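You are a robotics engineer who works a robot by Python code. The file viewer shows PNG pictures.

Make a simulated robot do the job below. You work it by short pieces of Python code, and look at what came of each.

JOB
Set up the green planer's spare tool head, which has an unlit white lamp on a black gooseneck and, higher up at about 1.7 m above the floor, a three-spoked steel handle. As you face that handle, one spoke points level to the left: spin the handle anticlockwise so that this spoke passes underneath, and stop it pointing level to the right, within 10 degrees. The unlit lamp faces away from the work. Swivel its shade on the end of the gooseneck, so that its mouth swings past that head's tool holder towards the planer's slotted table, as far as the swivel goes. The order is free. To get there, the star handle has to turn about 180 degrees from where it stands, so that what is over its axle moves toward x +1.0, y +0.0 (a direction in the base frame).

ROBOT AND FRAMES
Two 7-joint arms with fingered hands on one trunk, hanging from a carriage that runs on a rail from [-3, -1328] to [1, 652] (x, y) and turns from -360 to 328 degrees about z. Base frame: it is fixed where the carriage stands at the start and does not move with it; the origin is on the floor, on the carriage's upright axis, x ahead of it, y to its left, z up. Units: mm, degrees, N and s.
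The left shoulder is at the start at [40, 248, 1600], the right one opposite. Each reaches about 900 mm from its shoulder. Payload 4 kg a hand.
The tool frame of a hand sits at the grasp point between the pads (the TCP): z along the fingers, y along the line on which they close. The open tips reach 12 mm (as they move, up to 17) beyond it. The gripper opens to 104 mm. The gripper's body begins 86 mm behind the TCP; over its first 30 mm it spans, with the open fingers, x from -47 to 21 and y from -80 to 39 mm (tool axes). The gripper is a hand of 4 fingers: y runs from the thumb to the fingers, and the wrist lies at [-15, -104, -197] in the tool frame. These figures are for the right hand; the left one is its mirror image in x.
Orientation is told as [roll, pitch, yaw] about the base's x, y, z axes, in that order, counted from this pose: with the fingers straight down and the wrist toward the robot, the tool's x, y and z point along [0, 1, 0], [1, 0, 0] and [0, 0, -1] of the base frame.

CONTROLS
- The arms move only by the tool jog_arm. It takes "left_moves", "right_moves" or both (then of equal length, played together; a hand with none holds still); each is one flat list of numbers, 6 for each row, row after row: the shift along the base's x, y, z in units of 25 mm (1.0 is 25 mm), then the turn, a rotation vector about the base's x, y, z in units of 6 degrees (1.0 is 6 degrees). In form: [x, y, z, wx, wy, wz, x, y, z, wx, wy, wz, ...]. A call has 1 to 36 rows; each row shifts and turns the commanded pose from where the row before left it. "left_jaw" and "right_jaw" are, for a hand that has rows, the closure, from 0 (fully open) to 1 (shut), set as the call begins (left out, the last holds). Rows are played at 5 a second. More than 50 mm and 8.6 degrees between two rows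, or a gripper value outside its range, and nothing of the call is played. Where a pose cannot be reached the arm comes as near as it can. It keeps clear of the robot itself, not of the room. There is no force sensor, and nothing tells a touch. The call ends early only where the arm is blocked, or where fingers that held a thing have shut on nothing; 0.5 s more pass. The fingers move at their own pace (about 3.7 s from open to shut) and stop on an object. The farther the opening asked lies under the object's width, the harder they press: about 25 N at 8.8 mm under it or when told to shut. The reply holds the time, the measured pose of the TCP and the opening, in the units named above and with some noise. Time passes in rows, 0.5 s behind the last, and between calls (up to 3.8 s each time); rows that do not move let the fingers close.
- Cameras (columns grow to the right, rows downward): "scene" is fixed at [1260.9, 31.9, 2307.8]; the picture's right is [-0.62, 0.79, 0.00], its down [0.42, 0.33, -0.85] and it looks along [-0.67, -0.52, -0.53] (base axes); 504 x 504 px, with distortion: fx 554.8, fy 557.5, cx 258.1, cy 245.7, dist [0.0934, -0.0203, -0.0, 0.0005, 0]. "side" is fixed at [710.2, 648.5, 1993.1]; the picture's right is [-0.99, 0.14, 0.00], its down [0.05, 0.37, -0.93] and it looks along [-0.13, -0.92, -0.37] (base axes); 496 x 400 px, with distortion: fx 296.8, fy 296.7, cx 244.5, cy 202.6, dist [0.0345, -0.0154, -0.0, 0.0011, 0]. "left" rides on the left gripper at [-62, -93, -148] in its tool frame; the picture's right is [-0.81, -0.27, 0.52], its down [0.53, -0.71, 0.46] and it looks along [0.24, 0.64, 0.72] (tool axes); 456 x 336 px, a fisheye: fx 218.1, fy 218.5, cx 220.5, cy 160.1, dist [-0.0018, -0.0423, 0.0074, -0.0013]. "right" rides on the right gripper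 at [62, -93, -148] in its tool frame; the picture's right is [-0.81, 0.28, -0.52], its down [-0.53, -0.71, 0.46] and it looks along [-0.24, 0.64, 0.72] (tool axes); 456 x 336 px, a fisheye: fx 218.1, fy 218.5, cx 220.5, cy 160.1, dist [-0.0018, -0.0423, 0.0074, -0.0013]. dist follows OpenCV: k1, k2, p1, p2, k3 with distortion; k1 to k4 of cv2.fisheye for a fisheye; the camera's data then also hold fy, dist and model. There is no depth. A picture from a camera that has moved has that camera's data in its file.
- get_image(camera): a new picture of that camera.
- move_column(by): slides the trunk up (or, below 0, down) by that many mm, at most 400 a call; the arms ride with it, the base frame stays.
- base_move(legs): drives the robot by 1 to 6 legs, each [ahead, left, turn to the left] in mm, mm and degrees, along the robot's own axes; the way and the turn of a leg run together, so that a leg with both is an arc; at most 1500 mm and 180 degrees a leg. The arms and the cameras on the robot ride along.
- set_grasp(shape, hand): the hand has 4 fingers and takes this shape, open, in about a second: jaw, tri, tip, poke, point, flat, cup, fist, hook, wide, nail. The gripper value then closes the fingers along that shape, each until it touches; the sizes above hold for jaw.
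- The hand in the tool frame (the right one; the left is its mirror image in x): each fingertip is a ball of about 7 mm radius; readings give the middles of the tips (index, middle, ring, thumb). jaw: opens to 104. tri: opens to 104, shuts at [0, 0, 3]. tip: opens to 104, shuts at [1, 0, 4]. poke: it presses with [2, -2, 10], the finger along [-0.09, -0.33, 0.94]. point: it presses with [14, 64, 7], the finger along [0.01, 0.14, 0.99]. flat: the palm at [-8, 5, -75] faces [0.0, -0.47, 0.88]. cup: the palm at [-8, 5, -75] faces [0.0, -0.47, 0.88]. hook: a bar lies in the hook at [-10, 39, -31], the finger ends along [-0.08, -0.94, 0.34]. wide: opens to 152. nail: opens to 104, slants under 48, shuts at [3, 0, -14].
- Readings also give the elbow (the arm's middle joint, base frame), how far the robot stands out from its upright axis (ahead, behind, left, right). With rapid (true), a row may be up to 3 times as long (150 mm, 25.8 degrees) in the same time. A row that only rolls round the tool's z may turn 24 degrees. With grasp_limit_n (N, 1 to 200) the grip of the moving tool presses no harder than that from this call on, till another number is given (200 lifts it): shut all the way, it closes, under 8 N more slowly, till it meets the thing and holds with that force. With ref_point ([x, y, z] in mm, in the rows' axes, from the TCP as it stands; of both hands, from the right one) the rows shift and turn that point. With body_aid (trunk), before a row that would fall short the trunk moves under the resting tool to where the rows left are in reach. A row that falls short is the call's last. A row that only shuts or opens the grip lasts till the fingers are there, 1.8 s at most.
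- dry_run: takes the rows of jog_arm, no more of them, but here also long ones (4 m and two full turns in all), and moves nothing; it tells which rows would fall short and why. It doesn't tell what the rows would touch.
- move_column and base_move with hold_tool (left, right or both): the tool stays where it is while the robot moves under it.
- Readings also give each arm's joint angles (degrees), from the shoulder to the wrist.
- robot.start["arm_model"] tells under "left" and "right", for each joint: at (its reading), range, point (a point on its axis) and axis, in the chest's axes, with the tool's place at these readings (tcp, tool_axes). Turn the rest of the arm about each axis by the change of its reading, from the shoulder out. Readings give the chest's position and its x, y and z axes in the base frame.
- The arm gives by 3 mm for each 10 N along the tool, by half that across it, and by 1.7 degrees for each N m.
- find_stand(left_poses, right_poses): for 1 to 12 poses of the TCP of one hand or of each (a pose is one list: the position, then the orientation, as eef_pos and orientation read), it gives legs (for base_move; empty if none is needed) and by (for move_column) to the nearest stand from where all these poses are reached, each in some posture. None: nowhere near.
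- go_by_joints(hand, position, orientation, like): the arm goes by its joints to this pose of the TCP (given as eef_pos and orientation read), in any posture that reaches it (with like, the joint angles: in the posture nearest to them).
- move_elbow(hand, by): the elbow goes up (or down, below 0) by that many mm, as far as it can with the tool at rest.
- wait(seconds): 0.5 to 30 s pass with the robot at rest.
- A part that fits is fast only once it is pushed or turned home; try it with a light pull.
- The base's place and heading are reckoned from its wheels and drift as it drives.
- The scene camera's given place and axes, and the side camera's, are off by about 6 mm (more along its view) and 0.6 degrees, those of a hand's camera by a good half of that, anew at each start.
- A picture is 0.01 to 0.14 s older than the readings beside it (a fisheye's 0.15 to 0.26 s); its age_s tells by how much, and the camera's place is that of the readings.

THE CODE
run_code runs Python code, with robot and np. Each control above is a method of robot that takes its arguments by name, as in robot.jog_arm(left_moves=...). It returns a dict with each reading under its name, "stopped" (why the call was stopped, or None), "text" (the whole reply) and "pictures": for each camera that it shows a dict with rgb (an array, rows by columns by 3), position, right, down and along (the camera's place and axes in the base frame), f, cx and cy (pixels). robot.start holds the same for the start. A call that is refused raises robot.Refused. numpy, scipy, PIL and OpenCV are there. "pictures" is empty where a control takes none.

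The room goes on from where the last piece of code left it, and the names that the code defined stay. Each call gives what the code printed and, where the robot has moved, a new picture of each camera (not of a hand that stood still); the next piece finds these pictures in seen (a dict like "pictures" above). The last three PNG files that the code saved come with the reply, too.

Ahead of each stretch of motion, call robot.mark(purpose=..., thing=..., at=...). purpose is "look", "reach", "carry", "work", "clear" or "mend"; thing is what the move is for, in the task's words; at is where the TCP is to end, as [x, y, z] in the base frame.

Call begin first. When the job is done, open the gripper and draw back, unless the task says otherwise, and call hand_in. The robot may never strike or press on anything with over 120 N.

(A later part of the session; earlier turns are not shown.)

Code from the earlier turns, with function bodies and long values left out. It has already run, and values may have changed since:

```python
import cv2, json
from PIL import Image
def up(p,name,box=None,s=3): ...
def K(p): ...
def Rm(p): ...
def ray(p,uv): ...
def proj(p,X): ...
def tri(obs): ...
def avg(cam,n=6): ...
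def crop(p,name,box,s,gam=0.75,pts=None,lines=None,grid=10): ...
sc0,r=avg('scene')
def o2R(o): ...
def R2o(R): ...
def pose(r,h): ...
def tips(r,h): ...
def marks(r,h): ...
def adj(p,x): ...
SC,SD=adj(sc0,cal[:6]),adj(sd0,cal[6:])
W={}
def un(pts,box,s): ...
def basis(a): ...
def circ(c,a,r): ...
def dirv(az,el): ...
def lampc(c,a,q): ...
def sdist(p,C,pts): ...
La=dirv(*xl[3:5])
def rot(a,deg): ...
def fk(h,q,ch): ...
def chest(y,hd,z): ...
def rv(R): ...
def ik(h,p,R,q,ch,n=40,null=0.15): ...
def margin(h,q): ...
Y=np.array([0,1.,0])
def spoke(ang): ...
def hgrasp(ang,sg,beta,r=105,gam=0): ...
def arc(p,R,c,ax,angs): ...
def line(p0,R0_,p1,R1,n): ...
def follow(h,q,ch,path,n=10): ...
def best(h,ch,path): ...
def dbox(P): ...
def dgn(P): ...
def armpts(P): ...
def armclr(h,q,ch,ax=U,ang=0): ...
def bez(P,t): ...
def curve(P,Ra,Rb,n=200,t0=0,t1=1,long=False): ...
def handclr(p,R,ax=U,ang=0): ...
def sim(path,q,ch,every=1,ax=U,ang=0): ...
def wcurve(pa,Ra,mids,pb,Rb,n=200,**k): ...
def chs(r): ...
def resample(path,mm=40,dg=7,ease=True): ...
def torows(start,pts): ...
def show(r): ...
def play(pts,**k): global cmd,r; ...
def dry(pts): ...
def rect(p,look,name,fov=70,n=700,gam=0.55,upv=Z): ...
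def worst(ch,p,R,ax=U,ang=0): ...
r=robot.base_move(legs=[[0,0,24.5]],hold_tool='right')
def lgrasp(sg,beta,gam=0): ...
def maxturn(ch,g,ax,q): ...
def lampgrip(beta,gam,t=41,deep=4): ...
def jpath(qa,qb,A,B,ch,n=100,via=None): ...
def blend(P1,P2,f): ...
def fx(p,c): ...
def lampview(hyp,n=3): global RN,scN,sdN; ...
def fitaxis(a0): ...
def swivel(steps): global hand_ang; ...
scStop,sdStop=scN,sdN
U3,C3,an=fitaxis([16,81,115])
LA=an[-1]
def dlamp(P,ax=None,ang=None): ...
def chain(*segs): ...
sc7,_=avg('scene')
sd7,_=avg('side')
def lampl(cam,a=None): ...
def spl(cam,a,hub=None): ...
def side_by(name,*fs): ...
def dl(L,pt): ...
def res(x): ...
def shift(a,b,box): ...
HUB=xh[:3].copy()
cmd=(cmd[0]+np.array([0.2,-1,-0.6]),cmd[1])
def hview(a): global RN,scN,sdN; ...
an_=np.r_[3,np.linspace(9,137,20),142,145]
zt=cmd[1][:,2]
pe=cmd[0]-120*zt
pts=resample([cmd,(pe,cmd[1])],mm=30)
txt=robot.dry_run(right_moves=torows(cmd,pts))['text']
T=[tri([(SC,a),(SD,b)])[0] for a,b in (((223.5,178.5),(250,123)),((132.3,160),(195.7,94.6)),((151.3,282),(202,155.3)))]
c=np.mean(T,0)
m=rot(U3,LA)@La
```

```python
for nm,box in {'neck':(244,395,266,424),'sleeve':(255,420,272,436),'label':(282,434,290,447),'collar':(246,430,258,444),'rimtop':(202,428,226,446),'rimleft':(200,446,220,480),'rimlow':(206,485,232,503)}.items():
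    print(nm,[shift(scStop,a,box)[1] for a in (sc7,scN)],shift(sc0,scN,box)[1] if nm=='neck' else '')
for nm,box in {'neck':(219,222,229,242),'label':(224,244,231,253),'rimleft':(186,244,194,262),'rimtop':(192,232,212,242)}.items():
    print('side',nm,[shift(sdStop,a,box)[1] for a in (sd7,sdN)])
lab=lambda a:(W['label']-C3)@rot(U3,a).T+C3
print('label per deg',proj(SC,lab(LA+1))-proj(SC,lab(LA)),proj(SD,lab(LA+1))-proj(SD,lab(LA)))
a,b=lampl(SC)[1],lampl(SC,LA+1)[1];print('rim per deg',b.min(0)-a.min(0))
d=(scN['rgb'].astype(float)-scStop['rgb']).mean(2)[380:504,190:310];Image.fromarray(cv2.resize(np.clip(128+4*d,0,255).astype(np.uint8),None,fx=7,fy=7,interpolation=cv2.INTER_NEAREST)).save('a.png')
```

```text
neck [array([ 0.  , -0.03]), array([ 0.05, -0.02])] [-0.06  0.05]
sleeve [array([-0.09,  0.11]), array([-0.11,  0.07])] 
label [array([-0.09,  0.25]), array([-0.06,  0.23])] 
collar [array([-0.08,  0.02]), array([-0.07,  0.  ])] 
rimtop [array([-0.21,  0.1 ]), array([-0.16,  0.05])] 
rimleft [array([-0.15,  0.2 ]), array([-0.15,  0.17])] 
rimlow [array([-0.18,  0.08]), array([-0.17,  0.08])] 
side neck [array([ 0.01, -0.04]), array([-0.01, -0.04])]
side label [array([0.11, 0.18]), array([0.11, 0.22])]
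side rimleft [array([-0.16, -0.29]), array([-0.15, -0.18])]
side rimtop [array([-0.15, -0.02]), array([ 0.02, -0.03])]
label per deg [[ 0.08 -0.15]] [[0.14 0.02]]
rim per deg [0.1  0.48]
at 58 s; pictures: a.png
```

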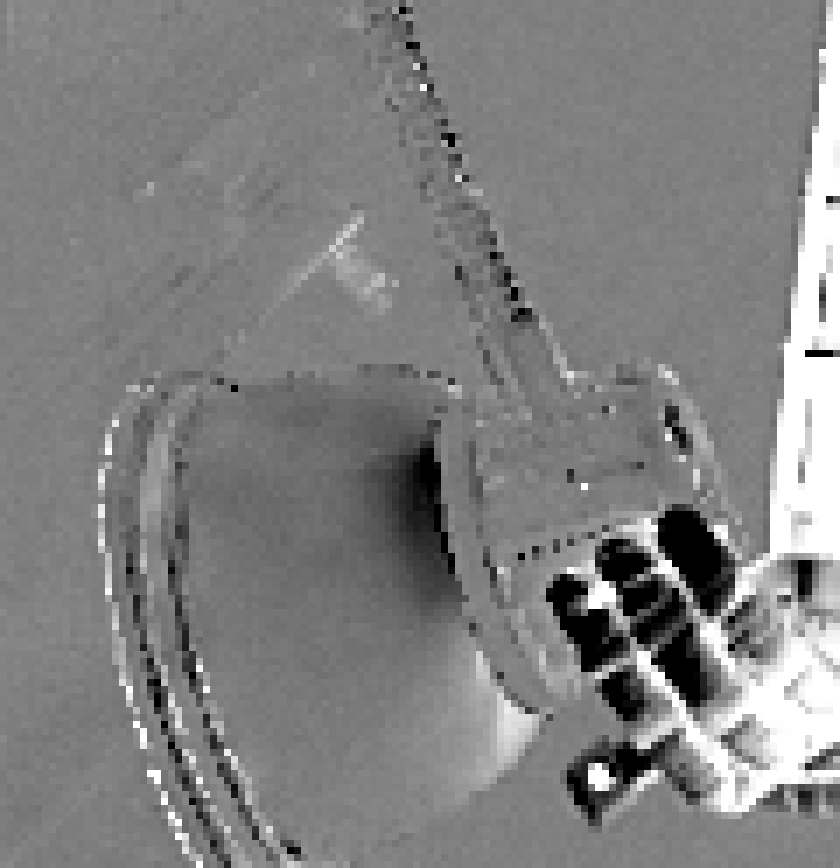

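Request:
hand_in()

```text
Handed in.
```

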